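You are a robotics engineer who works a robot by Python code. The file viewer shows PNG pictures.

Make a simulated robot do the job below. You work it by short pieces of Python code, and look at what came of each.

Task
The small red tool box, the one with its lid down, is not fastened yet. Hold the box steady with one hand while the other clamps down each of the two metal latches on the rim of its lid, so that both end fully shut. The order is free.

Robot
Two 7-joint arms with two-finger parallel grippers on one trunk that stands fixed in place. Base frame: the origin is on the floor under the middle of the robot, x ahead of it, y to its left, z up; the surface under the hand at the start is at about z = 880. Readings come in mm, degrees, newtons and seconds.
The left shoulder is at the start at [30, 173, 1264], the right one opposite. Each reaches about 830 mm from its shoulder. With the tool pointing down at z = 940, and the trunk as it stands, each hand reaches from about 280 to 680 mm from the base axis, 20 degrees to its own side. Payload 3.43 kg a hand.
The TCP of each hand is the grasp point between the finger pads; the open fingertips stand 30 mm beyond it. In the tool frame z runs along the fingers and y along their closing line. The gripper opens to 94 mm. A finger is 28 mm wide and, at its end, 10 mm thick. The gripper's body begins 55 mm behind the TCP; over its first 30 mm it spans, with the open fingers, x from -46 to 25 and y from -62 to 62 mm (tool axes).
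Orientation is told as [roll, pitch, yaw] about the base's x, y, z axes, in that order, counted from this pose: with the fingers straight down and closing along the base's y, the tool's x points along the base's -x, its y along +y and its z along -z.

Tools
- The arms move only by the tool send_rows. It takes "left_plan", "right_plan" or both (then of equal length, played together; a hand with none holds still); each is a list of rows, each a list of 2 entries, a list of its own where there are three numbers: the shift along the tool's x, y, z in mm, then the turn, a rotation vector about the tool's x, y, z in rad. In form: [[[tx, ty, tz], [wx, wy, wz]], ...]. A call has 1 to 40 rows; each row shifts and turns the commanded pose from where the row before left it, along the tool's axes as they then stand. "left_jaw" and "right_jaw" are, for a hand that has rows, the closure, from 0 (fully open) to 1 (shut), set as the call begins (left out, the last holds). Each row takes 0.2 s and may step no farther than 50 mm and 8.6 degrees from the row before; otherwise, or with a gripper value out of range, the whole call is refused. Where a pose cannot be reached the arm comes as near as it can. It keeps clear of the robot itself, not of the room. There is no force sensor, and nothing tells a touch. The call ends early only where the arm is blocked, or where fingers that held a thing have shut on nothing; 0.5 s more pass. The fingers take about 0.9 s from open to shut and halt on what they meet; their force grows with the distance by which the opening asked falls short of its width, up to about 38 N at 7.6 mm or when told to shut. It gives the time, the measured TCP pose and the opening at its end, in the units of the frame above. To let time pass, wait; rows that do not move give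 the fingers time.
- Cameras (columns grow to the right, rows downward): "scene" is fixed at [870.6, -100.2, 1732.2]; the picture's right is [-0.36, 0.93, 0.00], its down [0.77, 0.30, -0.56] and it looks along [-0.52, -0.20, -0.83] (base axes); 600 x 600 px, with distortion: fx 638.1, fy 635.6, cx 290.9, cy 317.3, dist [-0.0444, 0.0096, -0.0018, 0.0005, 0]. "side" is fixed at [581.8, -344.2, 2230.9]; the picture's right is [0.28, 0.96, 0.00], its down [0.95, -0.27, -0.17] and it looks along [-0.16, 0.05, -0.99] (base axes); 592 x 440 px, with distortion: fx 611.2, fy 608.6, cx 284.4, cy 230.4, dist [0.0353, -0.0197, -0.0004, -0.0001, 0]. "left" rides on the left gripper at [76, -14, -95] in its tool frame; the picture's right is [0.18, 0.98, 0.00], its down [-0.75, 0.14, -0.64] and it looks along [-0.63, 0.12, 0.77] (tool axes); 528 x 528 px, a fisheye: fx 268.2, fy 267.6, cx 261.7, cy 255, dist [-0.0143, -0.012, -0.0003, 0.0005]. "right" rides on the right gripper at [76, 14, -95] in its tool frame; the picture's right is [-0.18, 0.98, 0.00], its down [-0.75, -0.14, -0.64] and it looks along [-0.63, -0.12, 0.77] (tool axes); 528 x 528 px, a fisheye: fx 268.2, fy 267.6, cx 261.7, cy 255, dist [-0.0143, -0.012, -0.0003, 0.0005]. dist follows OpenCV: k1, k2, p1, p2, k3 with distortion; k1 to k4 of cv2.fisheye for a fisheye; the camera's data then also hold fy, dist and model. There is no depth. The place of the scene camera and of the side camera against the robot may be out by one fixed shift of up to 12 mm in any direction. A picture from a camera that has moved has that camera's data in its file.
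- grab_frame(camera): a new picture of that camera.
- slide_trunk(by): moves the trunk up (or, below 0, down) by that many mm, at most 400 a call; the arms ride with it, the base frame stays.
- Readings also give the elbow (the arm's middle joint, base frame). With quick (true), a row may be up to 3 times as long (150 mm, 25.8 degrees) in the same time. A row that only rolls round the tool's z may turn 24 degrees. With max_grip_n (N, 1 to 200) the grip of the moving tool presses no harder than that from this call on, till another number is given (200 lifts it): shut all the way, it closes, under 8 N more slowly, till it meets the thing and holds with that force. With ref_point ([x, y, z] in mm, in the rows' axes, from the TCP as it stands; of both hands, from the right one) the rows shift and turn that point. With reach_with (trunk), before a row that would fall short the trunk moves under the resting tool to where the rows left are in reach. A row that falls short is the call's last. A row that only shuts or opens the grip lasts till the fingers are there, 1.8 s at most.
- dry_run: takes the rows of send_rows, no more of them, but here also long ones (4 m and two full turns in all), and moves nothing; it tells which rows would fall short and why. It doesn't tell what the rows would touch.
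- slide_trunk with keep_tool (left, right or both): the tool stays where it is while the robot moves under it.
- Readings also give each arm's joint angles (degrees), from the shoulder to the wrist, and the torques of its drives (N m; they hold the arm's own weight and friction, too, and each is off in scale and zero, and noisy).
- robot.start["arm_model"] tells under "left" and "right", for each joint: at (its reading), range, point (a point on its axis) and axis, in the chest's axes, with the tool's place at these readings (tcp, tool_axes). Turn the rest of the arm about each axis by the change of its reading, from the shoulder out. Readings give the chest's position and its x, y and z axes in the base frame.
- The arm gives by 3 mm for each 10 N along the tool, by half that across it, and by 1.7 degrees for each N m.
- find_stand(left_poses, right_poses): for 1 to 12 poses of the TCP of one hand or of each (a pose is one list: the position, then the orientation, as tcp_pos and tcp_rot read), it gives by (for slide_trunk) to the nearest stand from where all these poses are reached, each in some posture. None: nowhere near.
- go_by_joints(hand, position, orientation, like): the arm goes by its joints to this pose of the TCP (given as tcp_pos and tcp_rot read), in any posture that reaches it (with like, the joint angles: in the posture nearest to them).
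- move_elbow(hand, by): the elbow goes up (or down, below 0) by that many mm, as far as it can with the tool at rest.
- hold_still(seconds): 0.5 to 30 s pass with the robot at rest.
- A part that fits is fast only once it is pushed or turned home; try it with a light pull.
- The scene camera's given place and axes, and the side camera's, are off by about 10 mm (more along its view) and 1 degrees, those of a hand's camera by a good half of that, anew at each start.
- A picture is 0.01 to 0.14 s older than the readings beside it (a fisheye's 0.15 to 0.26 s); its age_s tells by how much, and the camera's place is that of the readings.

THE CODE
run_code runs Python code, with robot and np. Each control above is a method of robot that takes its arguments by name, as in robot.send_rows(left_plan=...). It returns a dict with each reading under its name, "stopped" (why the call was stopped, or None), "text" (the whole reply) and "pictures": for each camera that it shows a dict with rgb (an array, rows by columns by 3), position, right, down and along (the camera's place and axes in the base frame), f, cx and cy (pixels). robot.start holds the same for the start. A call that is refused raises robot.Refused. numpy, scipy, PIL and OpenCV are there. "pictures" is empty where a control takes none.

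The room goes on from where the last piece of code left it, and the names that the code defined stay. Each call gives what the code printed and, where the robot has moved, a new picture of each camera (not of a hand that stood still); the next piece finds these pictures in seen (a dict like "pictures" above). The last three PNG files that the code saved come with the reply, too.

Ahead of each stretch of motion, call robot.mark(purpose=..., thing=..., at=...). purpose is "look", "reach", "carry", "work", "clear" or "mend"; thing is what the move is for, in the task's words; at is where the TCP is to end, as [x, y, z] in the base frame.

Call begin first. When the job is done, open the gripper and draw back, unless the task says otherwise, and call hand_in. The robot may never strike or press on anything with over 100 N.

Request:
begin()

```text
The code runs in /workdir/runs/start0.
clock: 0.0
left_tcp_pos: [428.1, -37.5, 1196.6]
left_tcp_rot: [-0.1, 0.0, 0.0]
left_gripper_width: 93.9
left_joint angles: [-33.8, 37.7, -2.8, 95.0, -17.9, 59.2, 42.3]
left_joint torques: [-5.63, -13.19, 1.99, -6.08, -0.02, -0.01, -0.01]
left_elbow: [219.7, 137.3, 1524.9]
right_tcp_pos: [321.6, -357.0, 1238.9]
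right_tcp_rot: [0.0, 0.0, 0.1]
right_gripper_width: 93.9
right_joint angles: [17.5, -1.6, -3.3, 115.9, -21.8, 60.2, -10.8]
right_joint torques: [-1.64, -8.15, 2.42, -4.99, 0.03, 0.04, 0.07]
right_elbow: [55.0, -291.0, 1563.2]
trunk travel left (down, up): [-380.0, 30.0]
chest position: [0.5, 0.4, 1263.0]
chest axes: [[1.0, 0.0004, 0.0], [-0.0004, 1.0, 0.0], [0.0, 0.0, 1.0]]
at 0 s; pictures: scene, right, left, side
```

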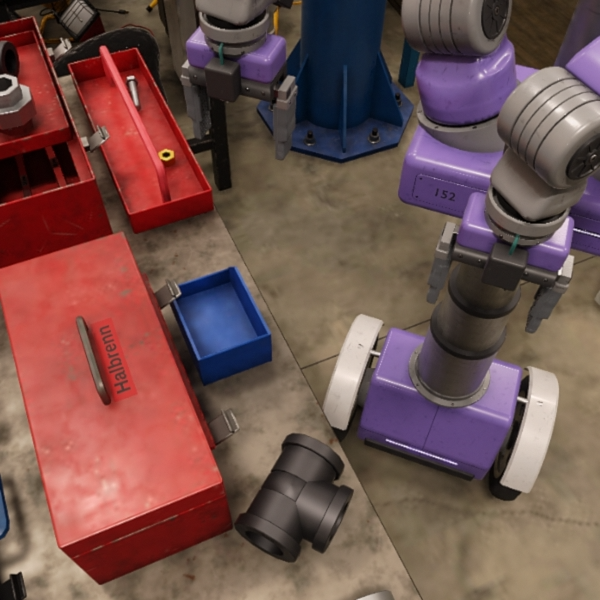

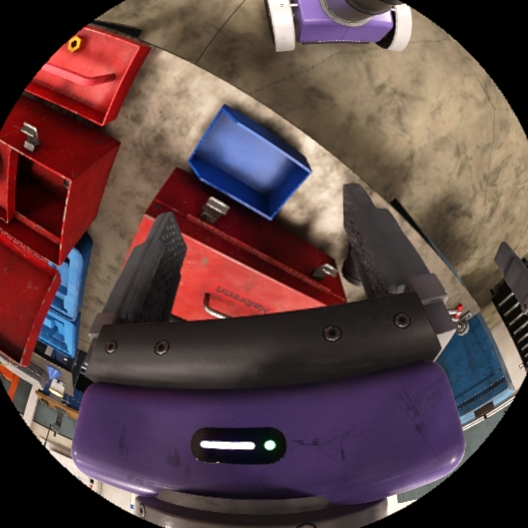

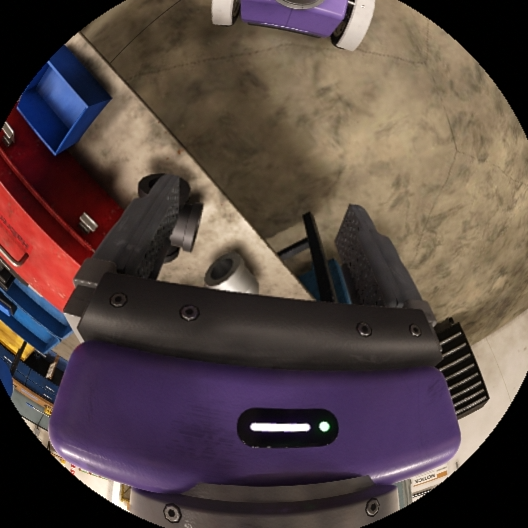

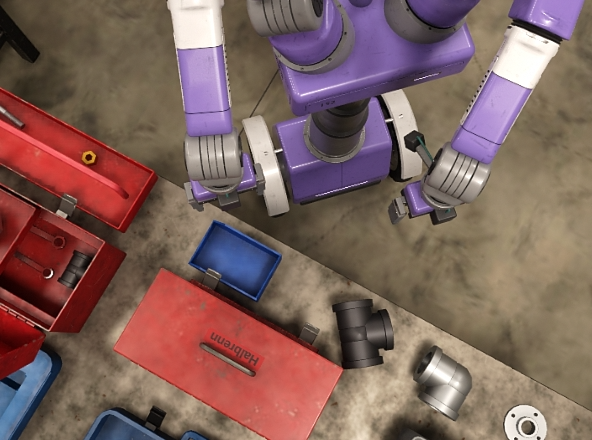

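```python
import cv2, json
from PIL import Image
S=robot.start
print(S.keys())
for k,p in S['pictures'].items():
    print(k,{a:(b if a!='rgb' else b.shape) for a,b in p.items()})
print(S['arm_model'])
def crop(p,x0,y0,x1,y1,s,name):
    im=Image.fromarray(p['rgb']).crop((x0,y0,x1,y1)).resize(((x1-x0)*s,(y1-y0)*s),Image.BICUBIC); im.save(name)
P=S['pictures']
crop(P['scene'],130,250,280,470,5,'a.png')
crop(P['side'],180,240,340,360,6,'b.png')
crop(P['right'],170,160,360,310,5,'c.png')
```

```text
dict_keys(['stopped', 'text', 'clock', 'left_tcp_pos', 'left_tcp_rot', 'left_gripper_width', 'left_joint angles', 'left_joint torques', 'left_elbow', 'right_tcp_pos', 'right_tcp_rot', 'right_gripper_width', 'right_joint angles', 'right_joint torques', 'right_elbow', 'trunk travel left (down, up)', 'chest position', 'chest axes', 'pictures', 'arm_model'])
scene {'position': array([ 870.6, -100.2, 1732.2]), 'right': array([-0.3597,  0.9331,  0.    ]), 'down': array([ 0.7732,  0.2981, -0.5598]), 'along': array([-0.5223, -0.2014, -0.8286]), 'f': 638.1, 'cx': 290.9, 'cy': 317.3, 'fy': 635.6, 'dist': array([-0.0444,  0.0096, -0.0018,  0.0005,  0.    ]), 'model': 'radial', 'age_s': 0.107, 'rgb': (600, 600, 3)}
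right {'position': array([ 244.8, -343.3, 1334.8]), 'right': array([0.1824, 0.9833, 0.0011]), 'down': array([ 0.754 , -0.1406,  0.6416]), 'along': array([ 0.631 , -0.1162, -0.767 ]), 'f': 268.2, 'cx': 261.7, 'cy': 255.0, 'fy': 267.6, 'dist': array([-0.0143, -0.012 , -0.0003,  0.0005]), 'model': 'fisheye', 'age_s': 0.23, 'rgb': (528, 528, 3)}
left {'position': array([ 352.2,  -52.4, 1292. ]), 'right': array([-1.868e-01,  9.824e-01,  2.000e-04]), 'down': array([0.753 , 0.1431, 0.6423]), 'along': array([ 0.631 ,  0.1201, -0.7664]), 'f': 268.2, 'cx': 261.7, 'cy': 255.0, 'fy': 267.6, 'dist': array([-0.0143, -0.012 , -0.0003,  0.0005]), 'model': 'fisheye', 'age_s': 0.215, 'rgb': (528, 528, 3)}
side {'position': array([ 581.8, -344.2, 2230.9]), 'right': array([0.2761, 0.9611, 0.    ]), 'down': array([ 0.9479, -0.2724, -0.165 ]), 'along': array([-0.1586,  0.0456, -0.9863]), 'f': 611.2, 'cx': 284.4, 'cy': 230.4, 'fy': 608.6, 'dist': array([ 0.0353, -0.0197, -0.0004, -0.0001,  0.    ]), 'model': 'radial', 'age_s': 0.067, 'rgb': (440, 592, 3)}
{'left': {'at': [-33.77, 37.74, -2.79, 95.04, -17.9, 59.24, 42.25], 'range': [[-129.0, 129.0], [-84.0, 118.0], [-147.0, 147.0], [2.0, 147.0], [-164.0, 164.0], [-115.0, 115.0], [-172.0, 172.0]], 'point': [[30.0, 119.2, -148.5], [30.0, 173.4, 0.0], [79.2, 168.8, 83.1], [218.3, 137.1, 261.6], [299.0, 78.6, 241.9], [427.8, -38.3, 138.4], [427.8, -38.3, 68.4]], 'axis': [[0.0, 0.3429, 0.9394], [0.5558, 0.7809, -0.2851], [-0.5088, 0.0484, -0.8595], [0.5232, 0.8103, -0.2641], [-0.6363, 0.5776, 0.5114], [0.6721, 0.7405, 0.0], [0.0, 0.0, 1.0]], 'slides': [False, False, False, False, False, False, False], 'tcp': [427.8, -38.3, -66.6], 'tool_axes': [[-1.0, -0.0004, 0.0], [-0.0004, 1.0, 0.0], [0.0, 0.0, -1.0]]}, 'right': {'at': [17.5, -1.58, -3.31, 115.87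, -21.78, 60.18, -10.82], 'range': [[-129.0, 129.0], [-84.0, 118.0], [-147.0, 147.0], [2.0, 147.0], [-164.0, 164.0], [-115.0, 115.0], [-172.0, 172.0]], 'point': [[30.0, -119.2, -148.5], [30.0, -173.4, 0.0], [27.5, -205.8, 91.1], [54.7, -293.6, 300.3], [149.5, -325.1, 281.5], [322.0, -358.0, 180.9], [322.0, -358.0, 110.9]], 'axis': [[0.0, 0.3429, -0.9394], [0.3006, 0.8959, 0.327], [-0.0263, -0.335, 0.9419], [0.3552, 0.8776, 0.322], [0.8523, -0.1625, -0.4973], [0.1874, 0.9823, 0.0001], [0.0, 0.0001, -1.0]], 'slides': [False, False, False, False, False, False, False], 'tcp': [321.9, -358.0, -24.1], 'tool_axes': [[-1.0, -0.0004, 0.0], [-0.0004, 1.0, 0.0001], [0.0, 0.0001, -1.0]]}}
at 0 s; pictures: a.png, b.png, c.png
```

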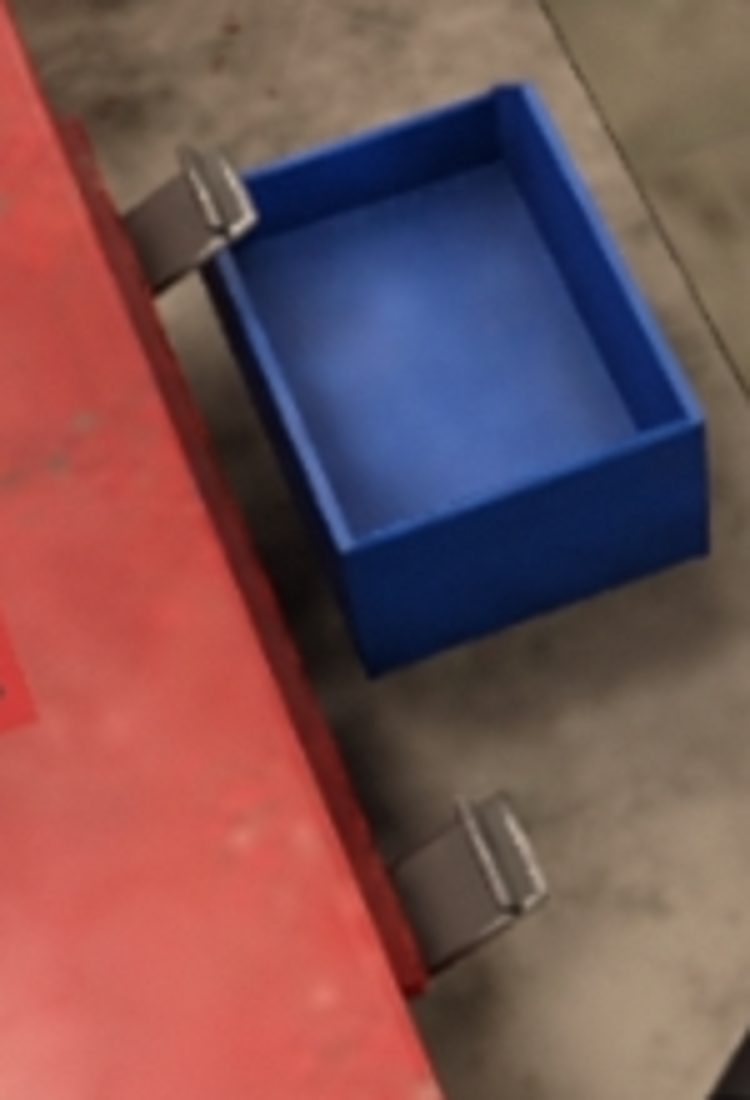

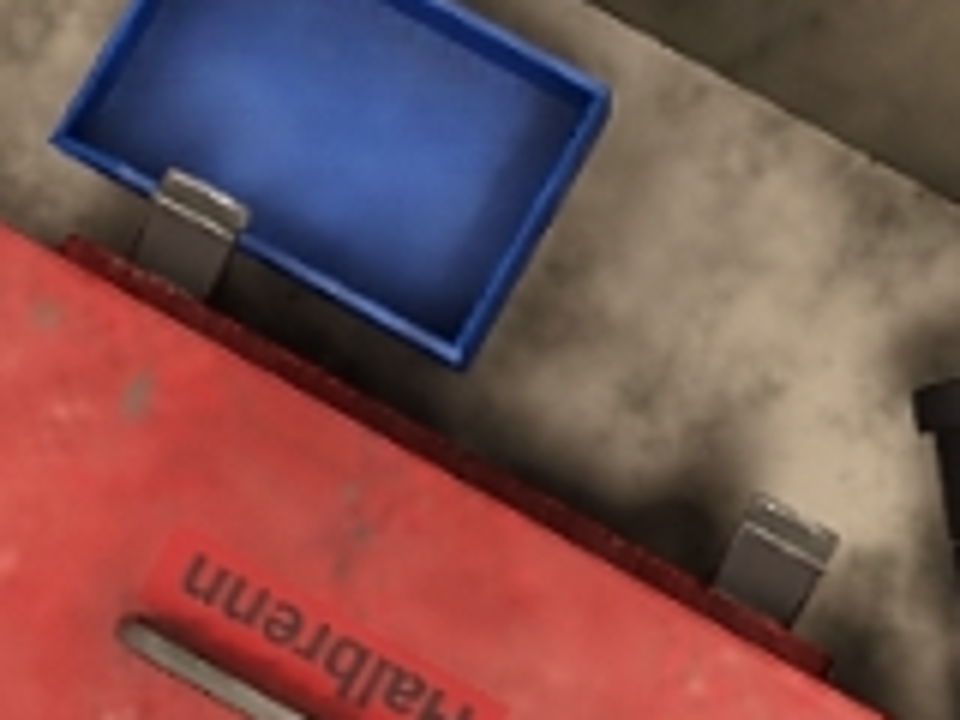

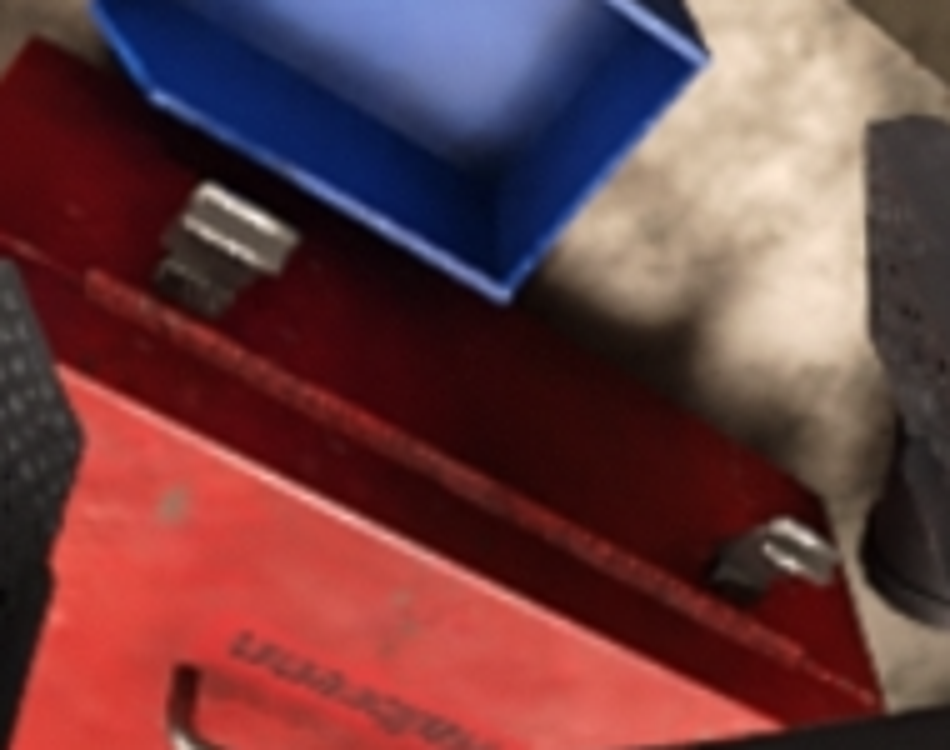

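```python
def K(p): return np.array([[p['f'],0,p['cx']],[0,p['fy'],p['cy']],[0,0,1.]])
def Rm(p): return np.array([p['right'],p['down'],p['along']],float)
def ray(p,u,v):
    pt=np.array([[[u,v]]],float)
    if p['model']=='fisheye': n=cv2.fisheye.undistortPoints(pt,K(p),np.array(p['dist'],float))[0,0]
    else: n=cv2.undistortPoints(pt,K(p),np.array(p['dist'],float))[0,0]
    d=Rm(p).T@np.array([n[0],n[1],1]); return np.array(p['position'],float),d/np.linalg.norm(d)
def proj(p,X):
    X=np.atleast_2d(np.array(X,float)); c=(X-p['position'])@Rm(p).T
    if p['model']=='fisheye': r=cv2.fisheye.projectPoints(c[None],np.zeros(3),np.zeros(3),K(p),np.array(p['dist'],float))[0]
    else: r=cv2.projectPoints(c,np.zeros(3),np.zeros(3),K(p),np.array(p['dist'],float))[0]
    return r.reshape(-1,2)
def tri(obs):
    A=np.zeros((3,3));b=np.zeros(3);rs=[]
    for p,u,v in obs:
        o,d=ray(p,u,v);M=np.eye(3)-np.outer(d,d);A+=M;b+=M@o;rs.append((o,M))
    X=np.linalg.solve(A,b);return X.round(1),[round(float(np.linalg.norm(M@(X-o))),1) for o,M in rs]
def onz(p,u,v,z):
    o,d=ray(p,u,v);return (o+d*(z-o[2])/d[2]).round(1)
from PIL import ImageDraw
def cropg(p,x0,y0,x1,y1,s,name,step=10,gamma=1.0,pts=None):
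    a=(255*(p['rgb']/255.)**gamma).astype(np.uint8)
    im=Image.fromarray(a).crop((x0,y0,x1,y1)).resize(((x1-x0)*s,(y1-y0)*s),Image.BICUBIC)
    d=ImageDraw.Draw(im)
    for x in range((x0//step+1)*step,x1,step):
        X=(x-x0+.5)*s; d.line([(X,0),(X,8)],fill=(255,255,0)); d.text((X+2,8),str(x),fill=(255,255,0))
        for y in range((y0//step+1)*step,y1,step):
            Y=(y-y0+.5)*s; d.point([(X,Y),(X+1,Y),(X,Y+1),(X+1,Y+1)],fill=(0,255,255))
    for y in range((y0//step+1)*step,y1,step):
        Y=(y-y0+.5)*s; d.line([(0,Y),(8,Y)],fill=(255,255,0)); d.text((10,Y-5),str(y),fill=(255,255,0))
    if pts is not None:
        for u,v in proj(p,pts):
            X=(u-x0+.5)*s;Y=(v-y0+.5)*s; d.ellipse([X-2,Y-2,X+2,Y+2],fill=(0,255,0))
    im.save(name)
cropg(P['left'],0,100,130,270,6,'a.png',gamma=.7)
cropg(P['scene'],60,100,130,170,10,'b.png',gamma=.7)
cropg(P['right'],0,100,70,170,10,'c.png',gamma=.7)
```

```text
at 0 s; pictures: a.png, b.png, c.png
```

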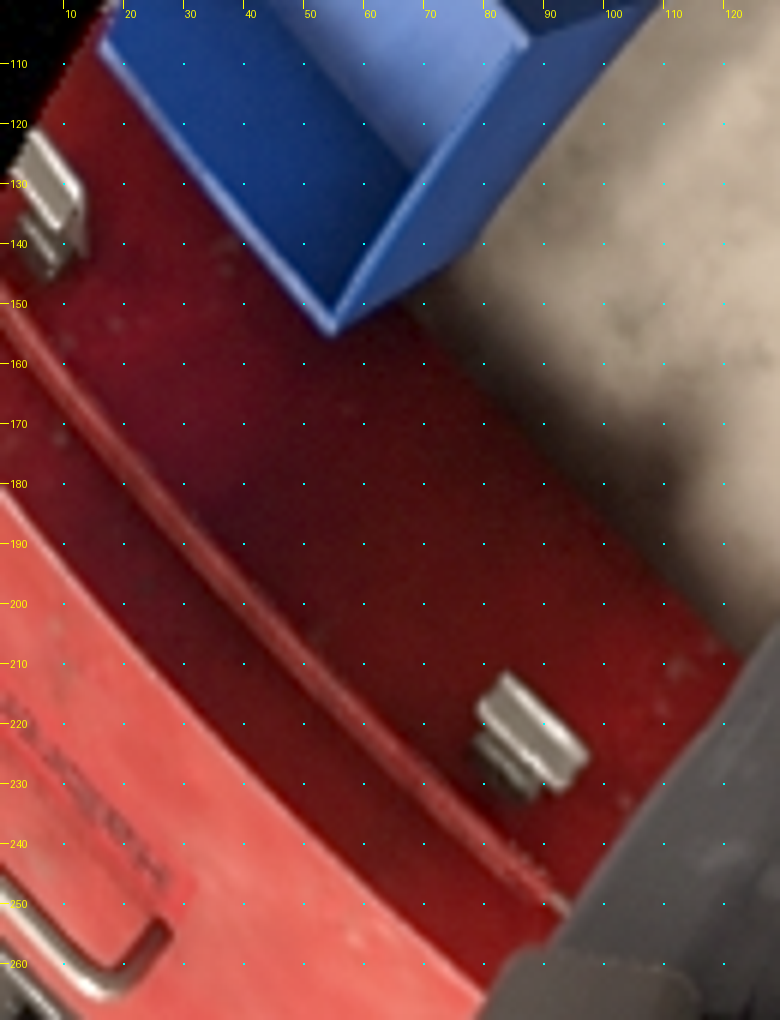

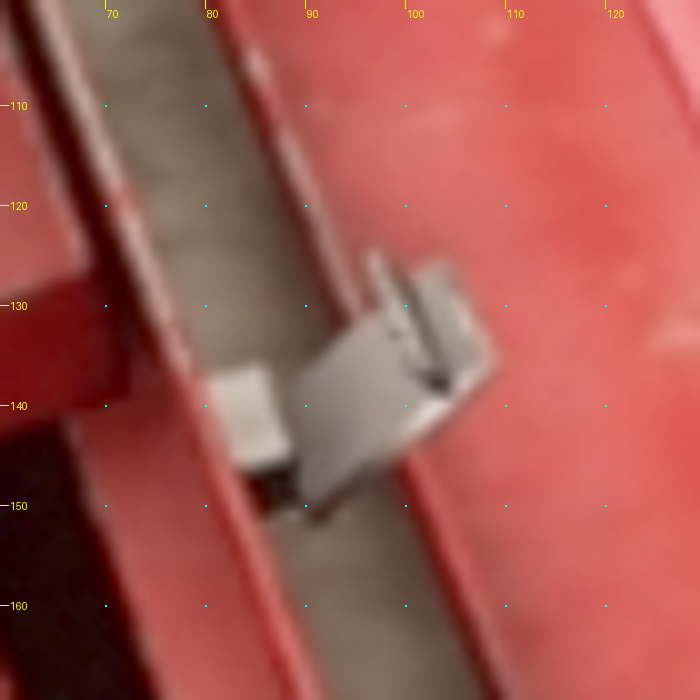

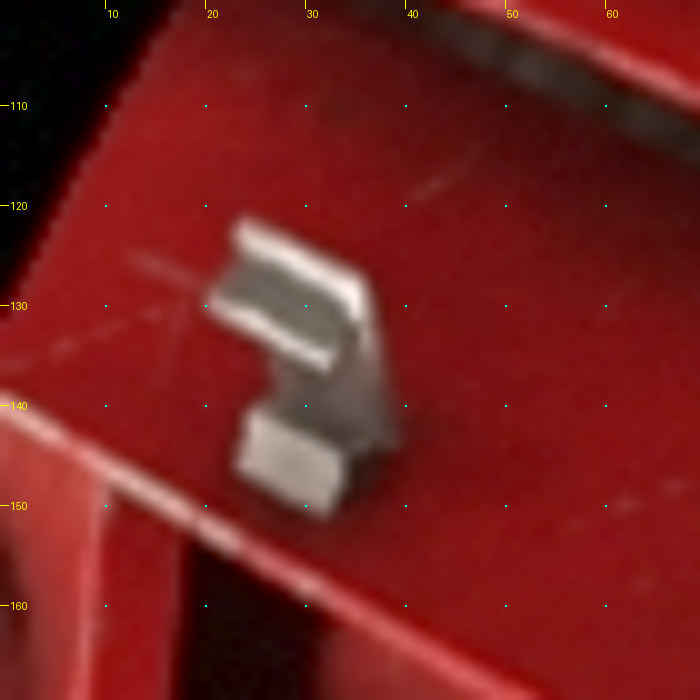

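```python
cropg(P['scene'],0,220,290,600,3,'a.png',step=20,gamma=.7)
cropg(P['side'],100,210,400,440,4,'b.png',step=20,gamma=.7)
cropg(P['right'],130,90,370,330,4,'c.png',step=20,gamma=.7)
```

```text
at 0 s; pictures: a.png, b.png, c.png
```

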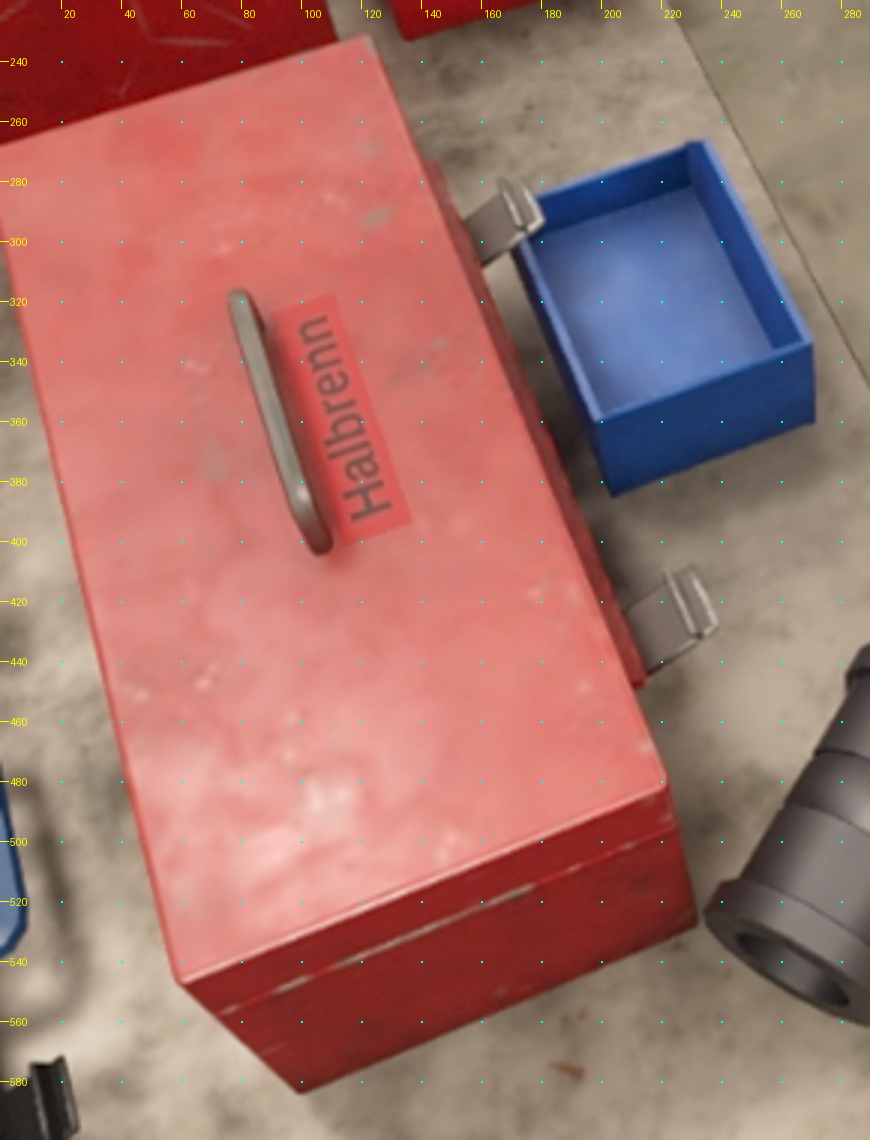

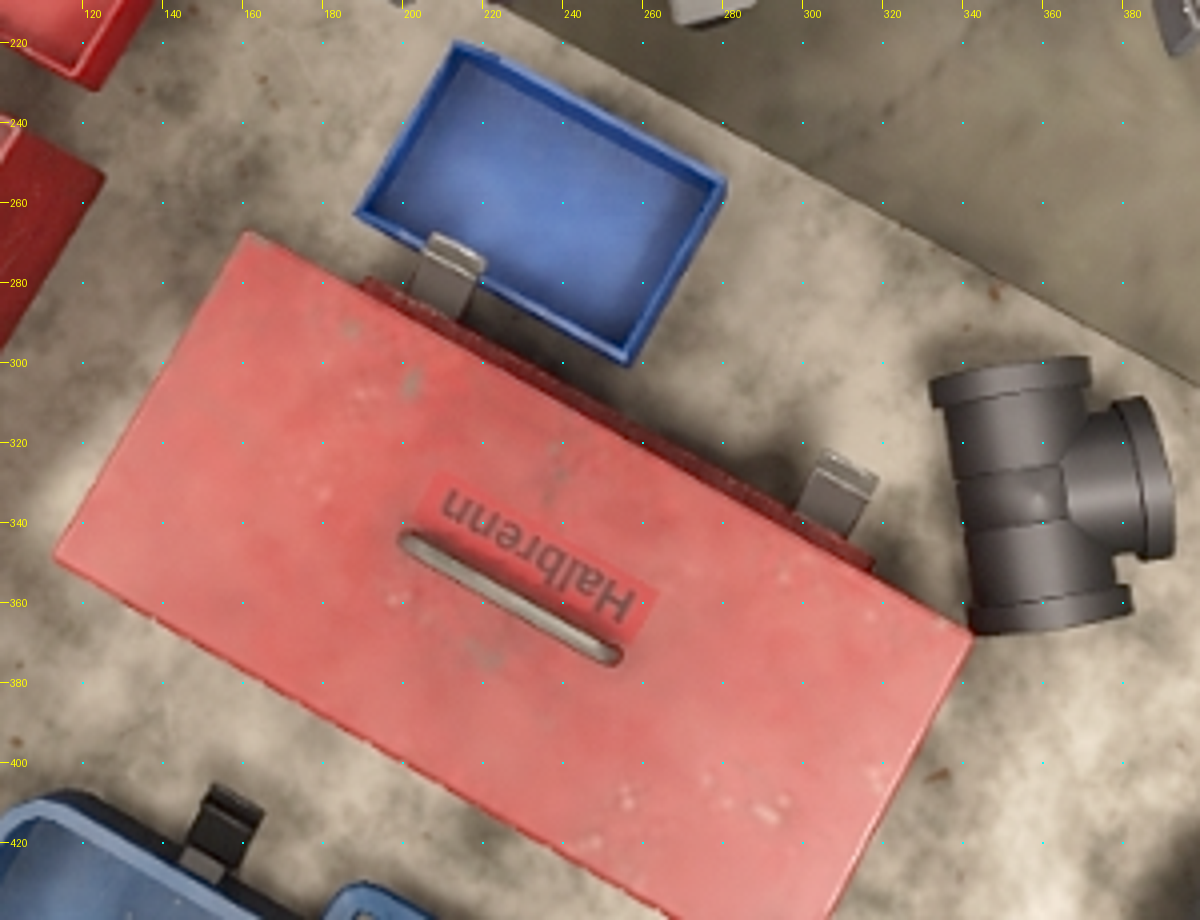

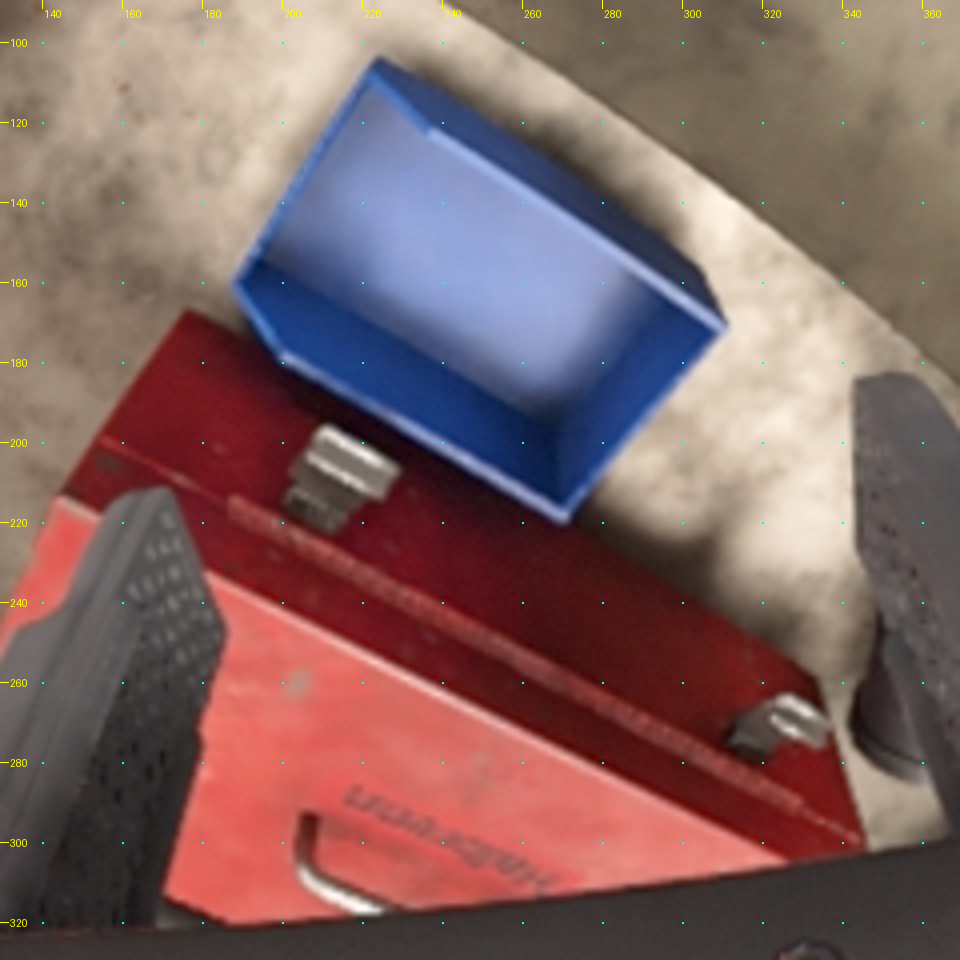

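```python
def multi(items,name):
    ims=[]
    for it in items:
        p,x0,y0,x1,y1,s=it[:6]; pts=it[6] if len(it)>6 else None
        cropg(p,x0,y0,x1,y1,s,'/tmp/_t.png',step=10,gamma=.7,pts=pts); ims.append(Image.open('/tmp/_t.png').copy())
    W=sum(i.width for i in ims);H=max(i.height for i in ims);o=Image.new('RGB',(W,H));x=0
    for i in ims:o.paste(i,(x,0));x+=i.width
    o.save(name)
multi([(P['scene'],138,268,188,318,12),(P['scene'],197,402,247,452,12)],'a.png')
multi([(P['side'],186,258,231,303,13),(P['side'],286,312,331,357,13)],'b.png')
multi([(P['right'],184,186,234,236,12),(P['right'],300,252,350,302,12)],'c.png')
```

```text
at 0 s; pictures: b.png, _t.png, c.png
```

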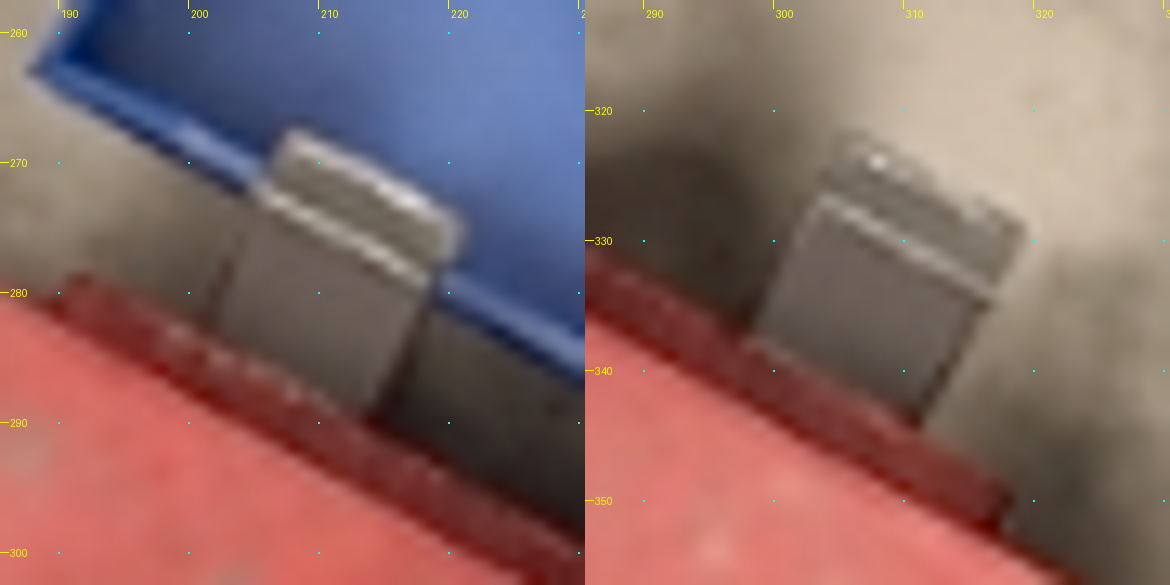

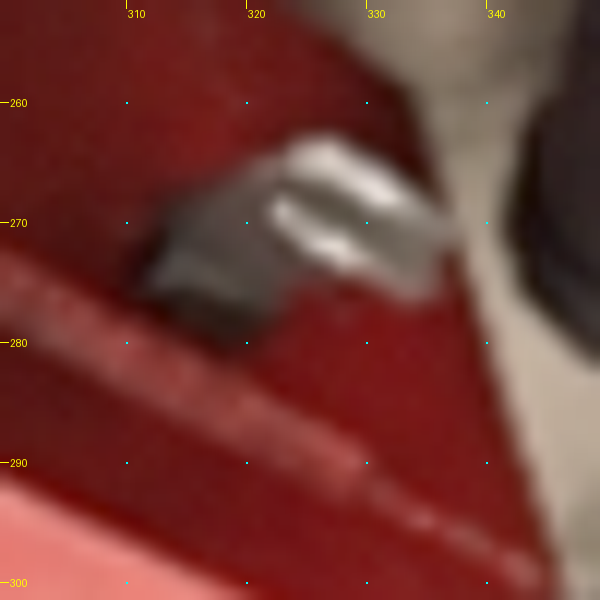

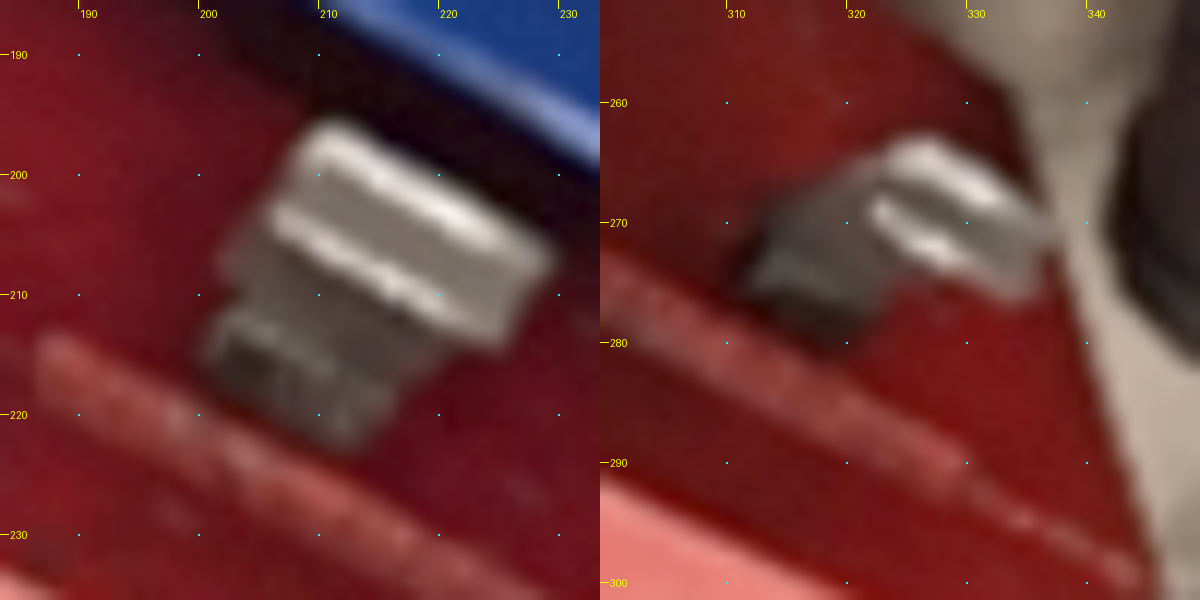

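```python
def multi(items,name):
    import io
    ims=[]
    for it in items:
        p,x0,y0,x1,y1,s=it[:6]; pts=it[6] if len(it)>6 else None
        cropg(p,x0,y0,x1,y1,s,'/tmp/_t.bmp',step=10,gamma=.7,pts=pts); ims.append(Image.open('/tmp/_t.bmp').copy())
    W=sum(i.width for i in ims);H=max(i.height for i in ims);o=Image.new('RGB',(W,H));x=0
    for i in ims:o.paste(i,(x,0));x+=i.width
    o.save(name)
L0=np.array(S['left_tcp_pos']);R0=np.array(S['right_tcp_pos'])
tips=[L0+[0,-52,-30],L0+[0,52,-30],R0+[0,-52,-30],R0+[0,52,-30]]
for k in P: print(k,proj(P[k],tips).round(1).tolist())
multi([(P['scene'],410,250,470,320,8,tips),(P['scene'],510,280,570,350,8,tips)],'a.png')
multi([(P['scene'],170,85,230,155,8,tips),(P['scene'],255,100,315,170,8,tips)],'b.png')
multi([(P['right'],130,190,200,270,7,tips),(P['right'],325,165,395,245,7,tips)],'c.png')
```

```text
scene [[445.3, 296.9], [540.4, 325.2], [217.2, 136.2], [296.3, 156.8]]
right [[503.4, 250.4], [543.0, 240.4], [176.0, 232.0], [354.6, 204.2]]
left [[169.7, 203.0], [349.0, 231.6], [-95.5, 123.2], [-75.8, 98.7]]
side [[398.5, 208.2], [454.3, 192.4], [206.0, 195.3], [264.5, 179.0]]
at 0 s; pictures: a.png, b.png, c.png
```

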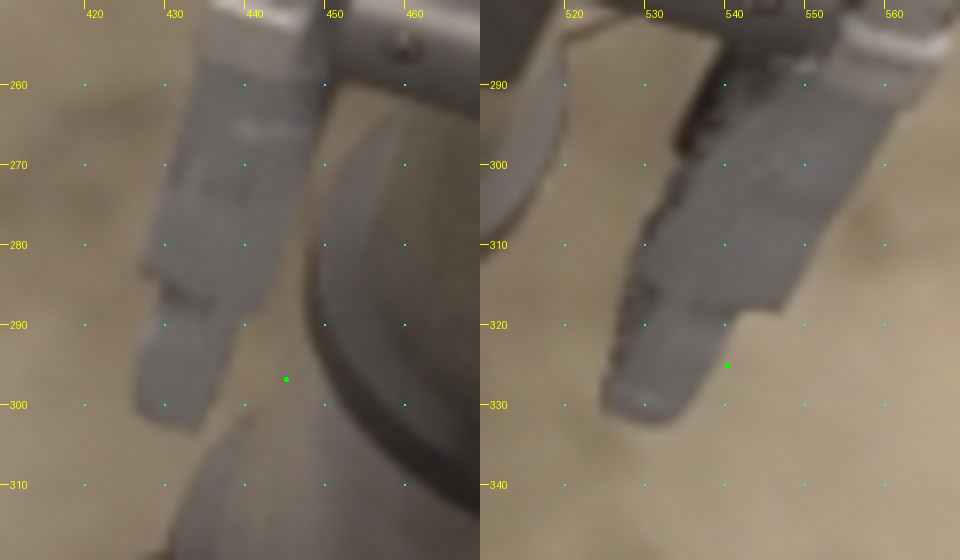

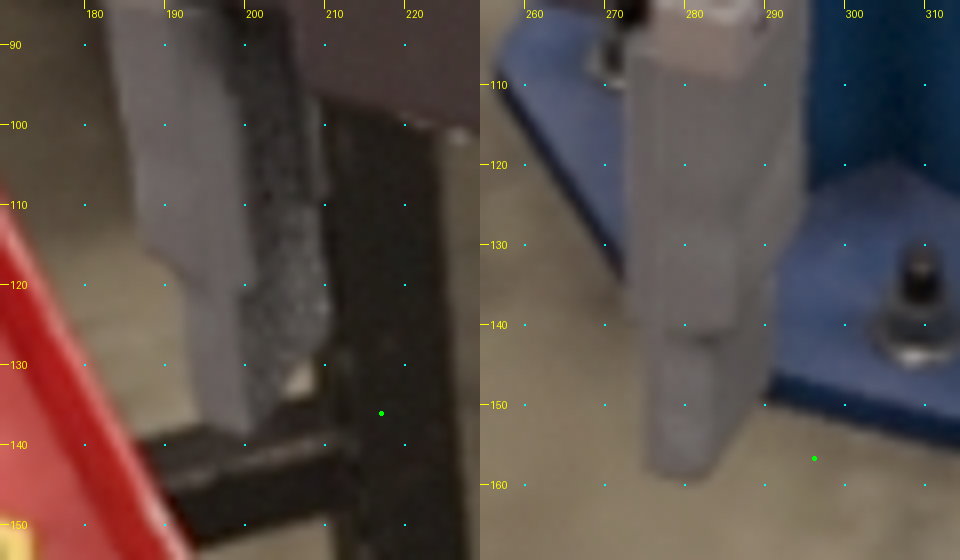

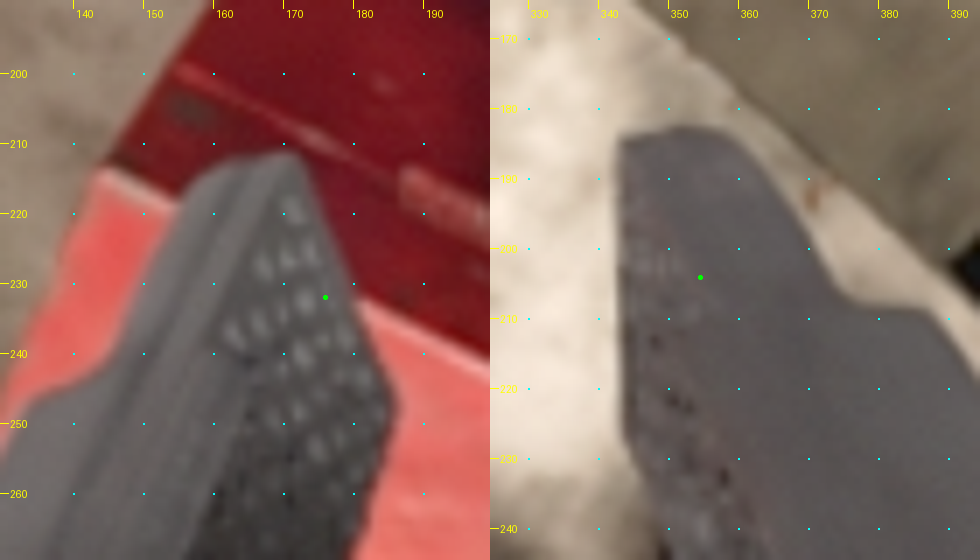

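```python
multi([(P['left'],140,160,210,240,7),(P['left'],320,190,390,270,7)],'a.png')
cropg(P['left'],0,30,140,170,7,'b.png',gamma=.7)
multi([(P['side'],175,150,285,220,5),(P['side'],380,165,480,235,5)],'c.png')
```

```text
at 0 s; pictures: a.png, b.png, c.png
```

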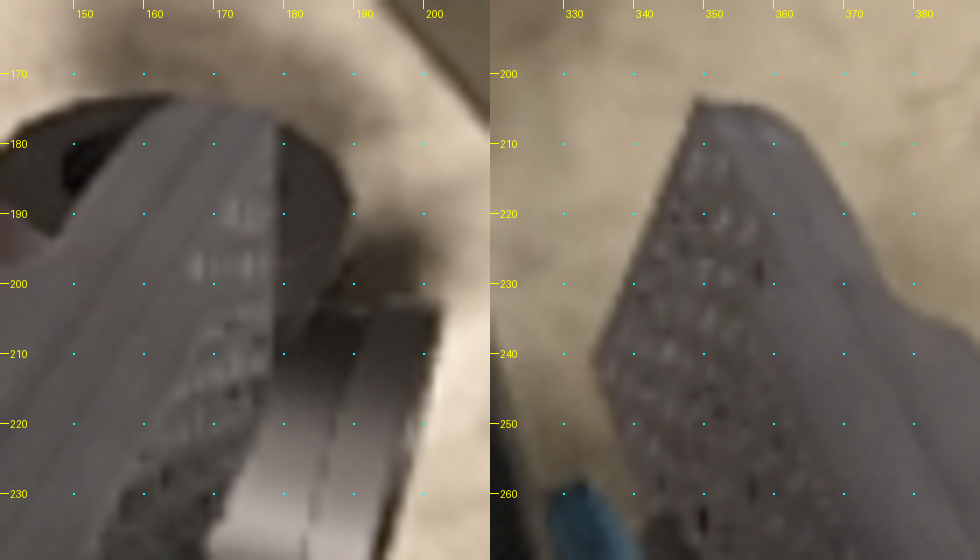

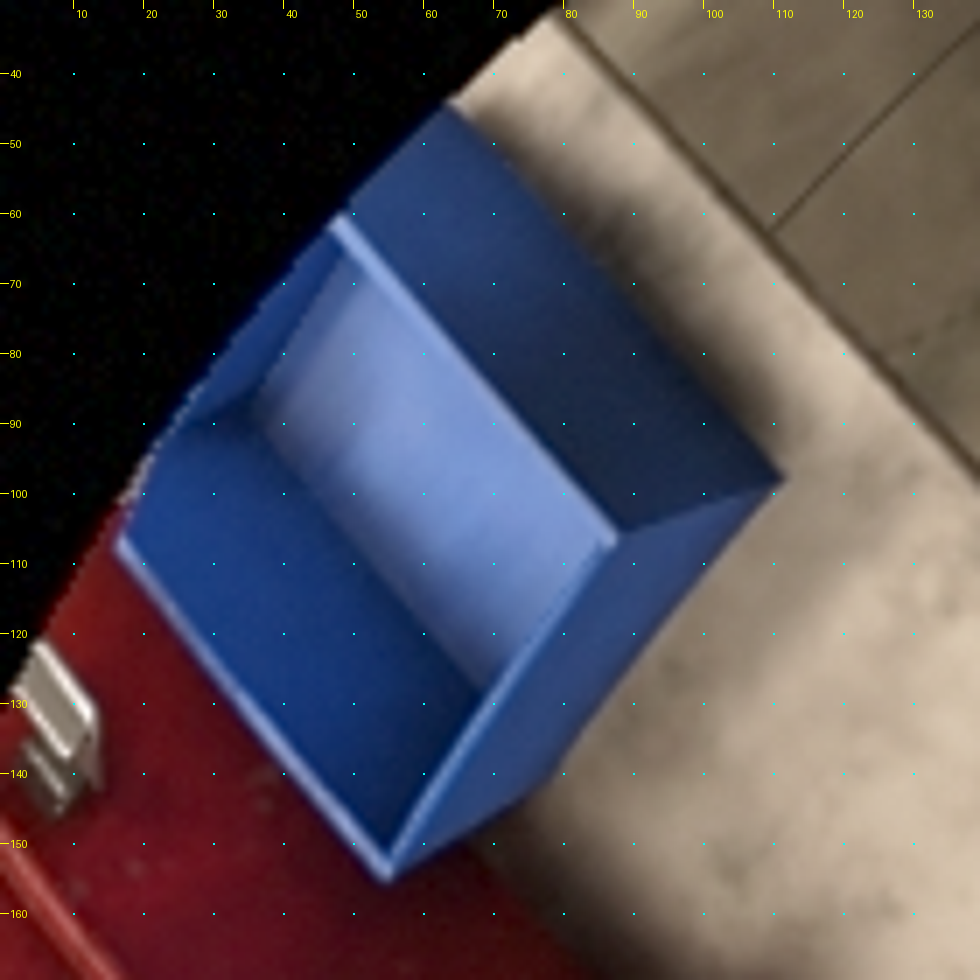

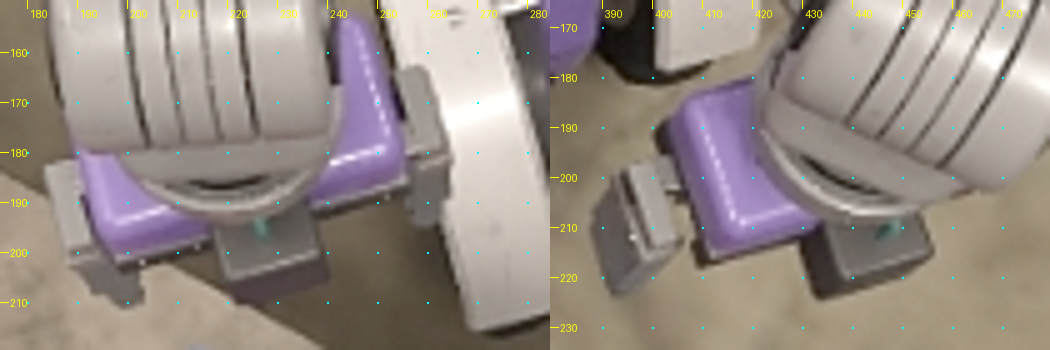

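```python
from scipy.optimize import least_squares
from scipy.spatial.transform import Rotation as Rot
T0=np.diag([-1.,1,-1])
def toolR(rpy): return Rot.from_euler('xyz',rpy,degrees=True).as_matrix()@T0
def corr(p,c):
    q=dict(p);R=Rm(p)
    q['position']=np.array(p['position'],float)+R.T@c[:3]
    R2=Rot.from_rotvec(np.radians(c[3:])).as_matrix()@R
    q['right'],q['down'],q['along']=R2;return q
cams=['scene','side','left','right']
free={
'E':{'scene':(198.3,360),'side':(256.7,301),'right':(270.7,220.3),'left':(54.5,155.5)},
'F':{'scene':(270.5,333.3),'side':(281,255),'right':(311.3,170.8),'left':(87.7,106.5)},
'G':{'side':(188,262.7),'right':(187.3,160)},
'stain':{'scene':(125,292),'side':(202.5,305.3),'right':(204.3,260.3)},
'rimR':{'side':(191.5,278.3),'scene':(146,273),'right':(187.8,213.5)},
'rimL':{'side':(318.5,349.8),'scene':(215,447),'right':(330,289.5)},
'l1R':{'side':(207.7,267.3),'right':(210,195.3),'scene':(173.5,279.5),'left':(5,120.5)},
'l1L':{'side':(221.3,274.3),'right':(229.7,206.7),'scene':(181,292),'left':(13,131)},
'l2R':{'side':(305.7,321.3),'right':(326,262.5),'scene':(230.5,408),'left':(83.5,211.5)},
'l2L':{'side':(319.6,329.2),'right':(338,270.5),'scene':(239,428),'left':(97.5,225.5)},
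'h1R':{'side':(205,272),'right':(205.5,203.5),'scene':(166,279.5)},
'h1L':{'side':(218.5,279.7),'right':(225,215),'scene':(174,295.5),'left':(9,138)},
'h2R':{'side':(303.2,326.7),'right':(321.7,269),'scene':(221.5,409.5),'left':(78.7,217.5)},
'h2L':{'side':(316.8,334.5),'right':(334.5,277),'scene':(232,431.5),'left':(92.5,231.5)},
'hdR':{'side':(201.5,344.5),'right':(206,294)},
'hdL':{'side':(252.5,373.3),'left':(26.5,254),'scene':(107,400.5)},
'nut':{'side':(89.5,157),'scene':(166.5,154.5),'right':(73.5,43.5)},
}
boxo={'A':{'scene':(122.3,231),'side':(161,267),'right':(143.5,213.3)},'B':{'scene':(221.5,479.5),'side':(343,368.3)},'C':{'scene':(59.5,547)},'D':{'side':(112.7,348.3)},
'A0':{'right':(176,166.8)},'B0':{'scene':(232,527.5),'right':(333.5,259)},'C0':{'scene':(99.5,584)},
'E0':{'scene':(204,384.7)},'F0':{'scene':(271.3,360),'left':(111.7,98),'right':(304.5,156.5)}}
names=list(free)
def boxpts(b):
    A=np.array([b[0],b[1],b[2]]);u=np.array([np.cos(b[3]),np.sin(b[3]),0]);n=np.array([u[1],-u[0],0])
    d={'A':A,'B':A+u*b[4],'C':A+u*b[4]+n*b[5],'D':A+n*b[5]}
    for k in 'ABC': d[k+'0']=np.array([d[k][0],d[k][1],b[6]])
    return d,u,n
def res(x,pr=False):
    C={k:corr(P[k],x[6*i:6*i+6]) for i,k in enumerate(cams)}
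    b=x[24:31];w=x[31];X=x[32:].reshape(-1,3);r=[]
    bp,u,n=boxpts(b)
    for k in 'EF': bp[k+'0']=np.array([*X[names.index(k)][:2],b[6]])
    def add(nm,k,pt,uv,s):
        e=proj(C[k],pt)[0]-uv;r.extend(e/s)
        if pr and np.abs(e).max()>1.2: print(nm,k,e.round(1))
    for nm,pt in zip(names,X):
        for k,uv in free[nm].items(): add(nm,k,pt,uv,.7)
    for nm in boxo:
        for k,uv in boxo[nm].items(): add(nm,k,bp[nm],uv,.7)
    for k,o,t,uv,s in [('right',R0,(w,-47,30),(171.5,211),1.5),('right',R0,(-w,-47,30),(186.5,248),1.5),('right',R0,(w,47,30),(342.5,184.5),1.5),('right',R0,(-w,47,30),(343,227),2),
        ('left',L0,(w,-47,30),(179,177),1.5),('left',L0,(w,47,30),(349,203.5),1.5),('left',L0,(-w,47,30),(334,241),1.5),('left',L0,(-w,-47,30),(178,219),3),
        ('scene',L0,(-w,-52,30),(430,302.7),1.5),('scene',L0,(-w,52,30),(529,332.5),1.5),('scene',R0,(-w,-52,30),(197.5,138.3),1.5),('scene',R0,(-w,52,30),(279,159),1.5),
        ('side',R0,(-w,-52,30),(200.5,210.5),1.5),('side',R0,(-w,52,30),(260,194.5),1.5),('side',L0,(-w,-52,30),(395.5,223.3),1.5)]:
        add('tip',k,o+T0@np.array(t),uv,s)
    for i,k in enumerate(cams):
        s=np.array([12,12,15,1,1,1]) if i<2 else np.array([4,4,5,.5,.5,.5])
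        r.extend(x[6*i:6*i+6]/s)
    r.append((b[6]-880)/8)
    return np.array(r)
x0=np.r_[np.zeros(24),tri([(P[k],*uv) for k,uv in boxo['A'].items()])[0],.8,400,180,880,13,np.ravel([tri([(P[k],*uv) for k,uv in free[n].items()])[0] for n in names])]
sol=least_squares(res,x0,loss='soft_l1',f_scale=2,x_scale='jac');x=sol.x
res(x,True);print(sol.cost)
CC={k:x[6*i:6*i+6] for i,k in enumerate(cams)}
for k in cams:print(k,CC[k].round(2))
b=x[24:31];print(b.round(2),np.degrees(b[3]),x[31])
bp,U,N=boxpts(b);A=bp['A'].copy();Z=np.array([0,0,1.])
def tobox(p): p=np.array(p);return np.array([(p-A)@U,(p-A)@N,p[2]]).round(1)
def frombox(u,n,z): q=A+U*u+N*n;q[2]=z;return q
for nm,pt in zip(names,x[32:].reshape(-1,3)):print(nm,pt.round(1),tobox(pt))
cov=np.linalg.inv(sol.jac.T@sol.jac);print(np.sqrt(np.diag(cov))[24:32].round(2))
```

```text
25.798239117542426
scene [ 9.2  14.23 15.69 -0.87 -0.53  0.09]
side [ 6.68  1.86  8.52 -0.85 -0.22 -0.04]
left [ 0.96  4.59 -0.48 -0.4   0.39 -0.41]
right [ 0.14 -0.45 -0.64  0.12 -0.83  0.09]
[ 3.83240e+02 -5.22370e+02  1.04874e+03  7.80000e-01  3.96410e+02
  1.76680e+02  8.79750e+02] 44.88270384585101 13.603374312648372
E [ 487.5 -366.3  953.7] [184.1 -37.  953.7]
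F [ 409.9 -290.   952. ] [ 182.9 -145.8  952. ]
G [ 366.8 -485.9  913.5] [ 14.  -37.5 913.5]
stain [ 476.6 -464.9 1048.9] [ 106.7   25.2 1048.9]
rimR [ 415.3 -475.6 1013.4] [  55.7  -10.5 1013.4]
rimL [ 617.9 -275.8 1010.9] [ 340.3   -9.1 1010.9]
l1R [ 401.7 -441.   998.9] [ 70.5 -44.7 998.9]
l1L [ 422.2 -417.4 1003.4] [ 101.7  -46.9 1003.4]
l2R [ 559.2 -282.5 1000. ] [ 294.   -45.8 1000. ]
l2L [ 581.3 -260.9 1001.3] [ 324.8  -45.5 1001.3]
h1R [ 409.6 -448.3 1004.5] [  70.9  -33.9 1004.5]
h1L [ 432.2 -425.  1006.4] [ 103.4  -34.5 1006.4]
h2R [ 567.6 -290.7 1005.3] [ 294.2  -34.1 1005.3]
h2L [ 590.2 -267.7 1006.2] [ 326.3  -34.4 1006.2]
hdR [ 547.1 -485.  1048.5] [ 142.5   89.1 1048.5]
hdL [ 624.3 -407.  1048.6] [ 252.2   88.4 1048.6]
nut [  72.7 -638.6  901.4] [-302.  -136.8  901.4]
[1.32 1.55 1.76 0.   1.59 1.   2.33 0.4 ]
at 0 s; pictures: none, as the robot has not moved
```

```python
C={k:corr(P[k],CC[k]) for k in cams}
def onplane(p,u,v,axis,val):
    o,d=ray(p,u,v);ax={'u':U,'n':N}[axis];t=(val-(o-A)@ax)/(d@ax);return tobox(o+d*t)
print('l2 bottom R',onplane(C['right'],312.5,268.7,'u',294),onplane(C['right'],310.5,273,'u',294))
print('l1 bottom L',onplane(C['left'],14,142.5,'u',102))
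print('mount',onplane(C['right'],200,216,'n',0),onplane(C['right'],213,223.5,'n',0),onplane(C['right'],319.5,281,'n',0),onplane(C['left'],7.5,146.5,'n',0),onplane(C['left'],87,234,'n',0))
print('scene l2',onplane(C['scene'],215.5,444.5,'u',325),onplane(C['scene'],160.5,308.5,'u',102))
print('seam',onplane(C['right'],154.5,198.7,'n',0),onplane(C['scene'],224.5,495,'u',396.4))
print('handle',[onplane(C['right'],*uv,'n',88.5) for uv in [(205,305),(210,311.5),(222,317)]],[onplane(C['left'],*uv,'n',88.5) for uv in [(17,263.5),(10,259),(2,251)]])
cropg(C['scene'],60,305,130,415,9,'a.png',gamma=.7,pts=[frombox(u,88.5,z) for u in (143,198,253) for z in (1049,1065,1080)])
multi([(P['scene'],138,268,188,318,12),(P['scene'],197,402,247,452,12)],'b.png')
for nm,uv in {'tee1':(332,304),'tee2':(372,299),'tee3':(342,367),'tee4':(382,364),'tee5':(393,347)}.items(): print(nm,tobox(onz(C['side'],*uv,922)))
print('edge',tobox(onz(C['side'],300,252,880)),tobox(onz(C['side'],400,306,880)))
print('bigbox',tobox(onz(C['side'],125.5,253.5,880)),tobox(tri([(C['side'],105,242),(C['scene'],95,179),(C['right'],75,181)])[0]))
```

```text
l2 bottom R [294.  -14.  986.5] [294.   -7.3 992. ]
l1 bottom L [102.  -10.7 981.8]
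mount [ 75.9   0.  988.9] [ 99.4   0.  990.2] [324.5  -0.  989.8] [ 95.5  -0.  989.7] [321.8   0.  988.7]
scene l2 [325.  -12.9 983.2] [102.  -13.2 985. ]
seam [   1.7   -0.  1005.5] [3.9640e+02 7.0000e-01 1.0036e+03]
handle [array([ 144.1,   88.5, 1071.5]), array([ 154.1,   88.5, 1079.8]), array([ 175.8,   88.5, 1080.8])] [array([ 249.4,   88.5, 1075.8]), array([ 233.9,   88.5, 1079.6]), array([ 212.7,   88.5, 1080.4])]
tee1 [ 326.6 -108.7  922. ]
tee2 [ 395.6 -159.2  922. ]
tee3 [406.2  -3.9 922. ]
tee4 [475.9 -49.6 922. ]
tee5 [480.  -91.6 922. ]
edge [ 211.9 -179.6  880. ] [ 459.9 -180.8  880. ]
bigbox [-123.8   10.4  880. ] [-118.6    9.8 1047. ]
at 0 s; pictures: a.png, b.png
```

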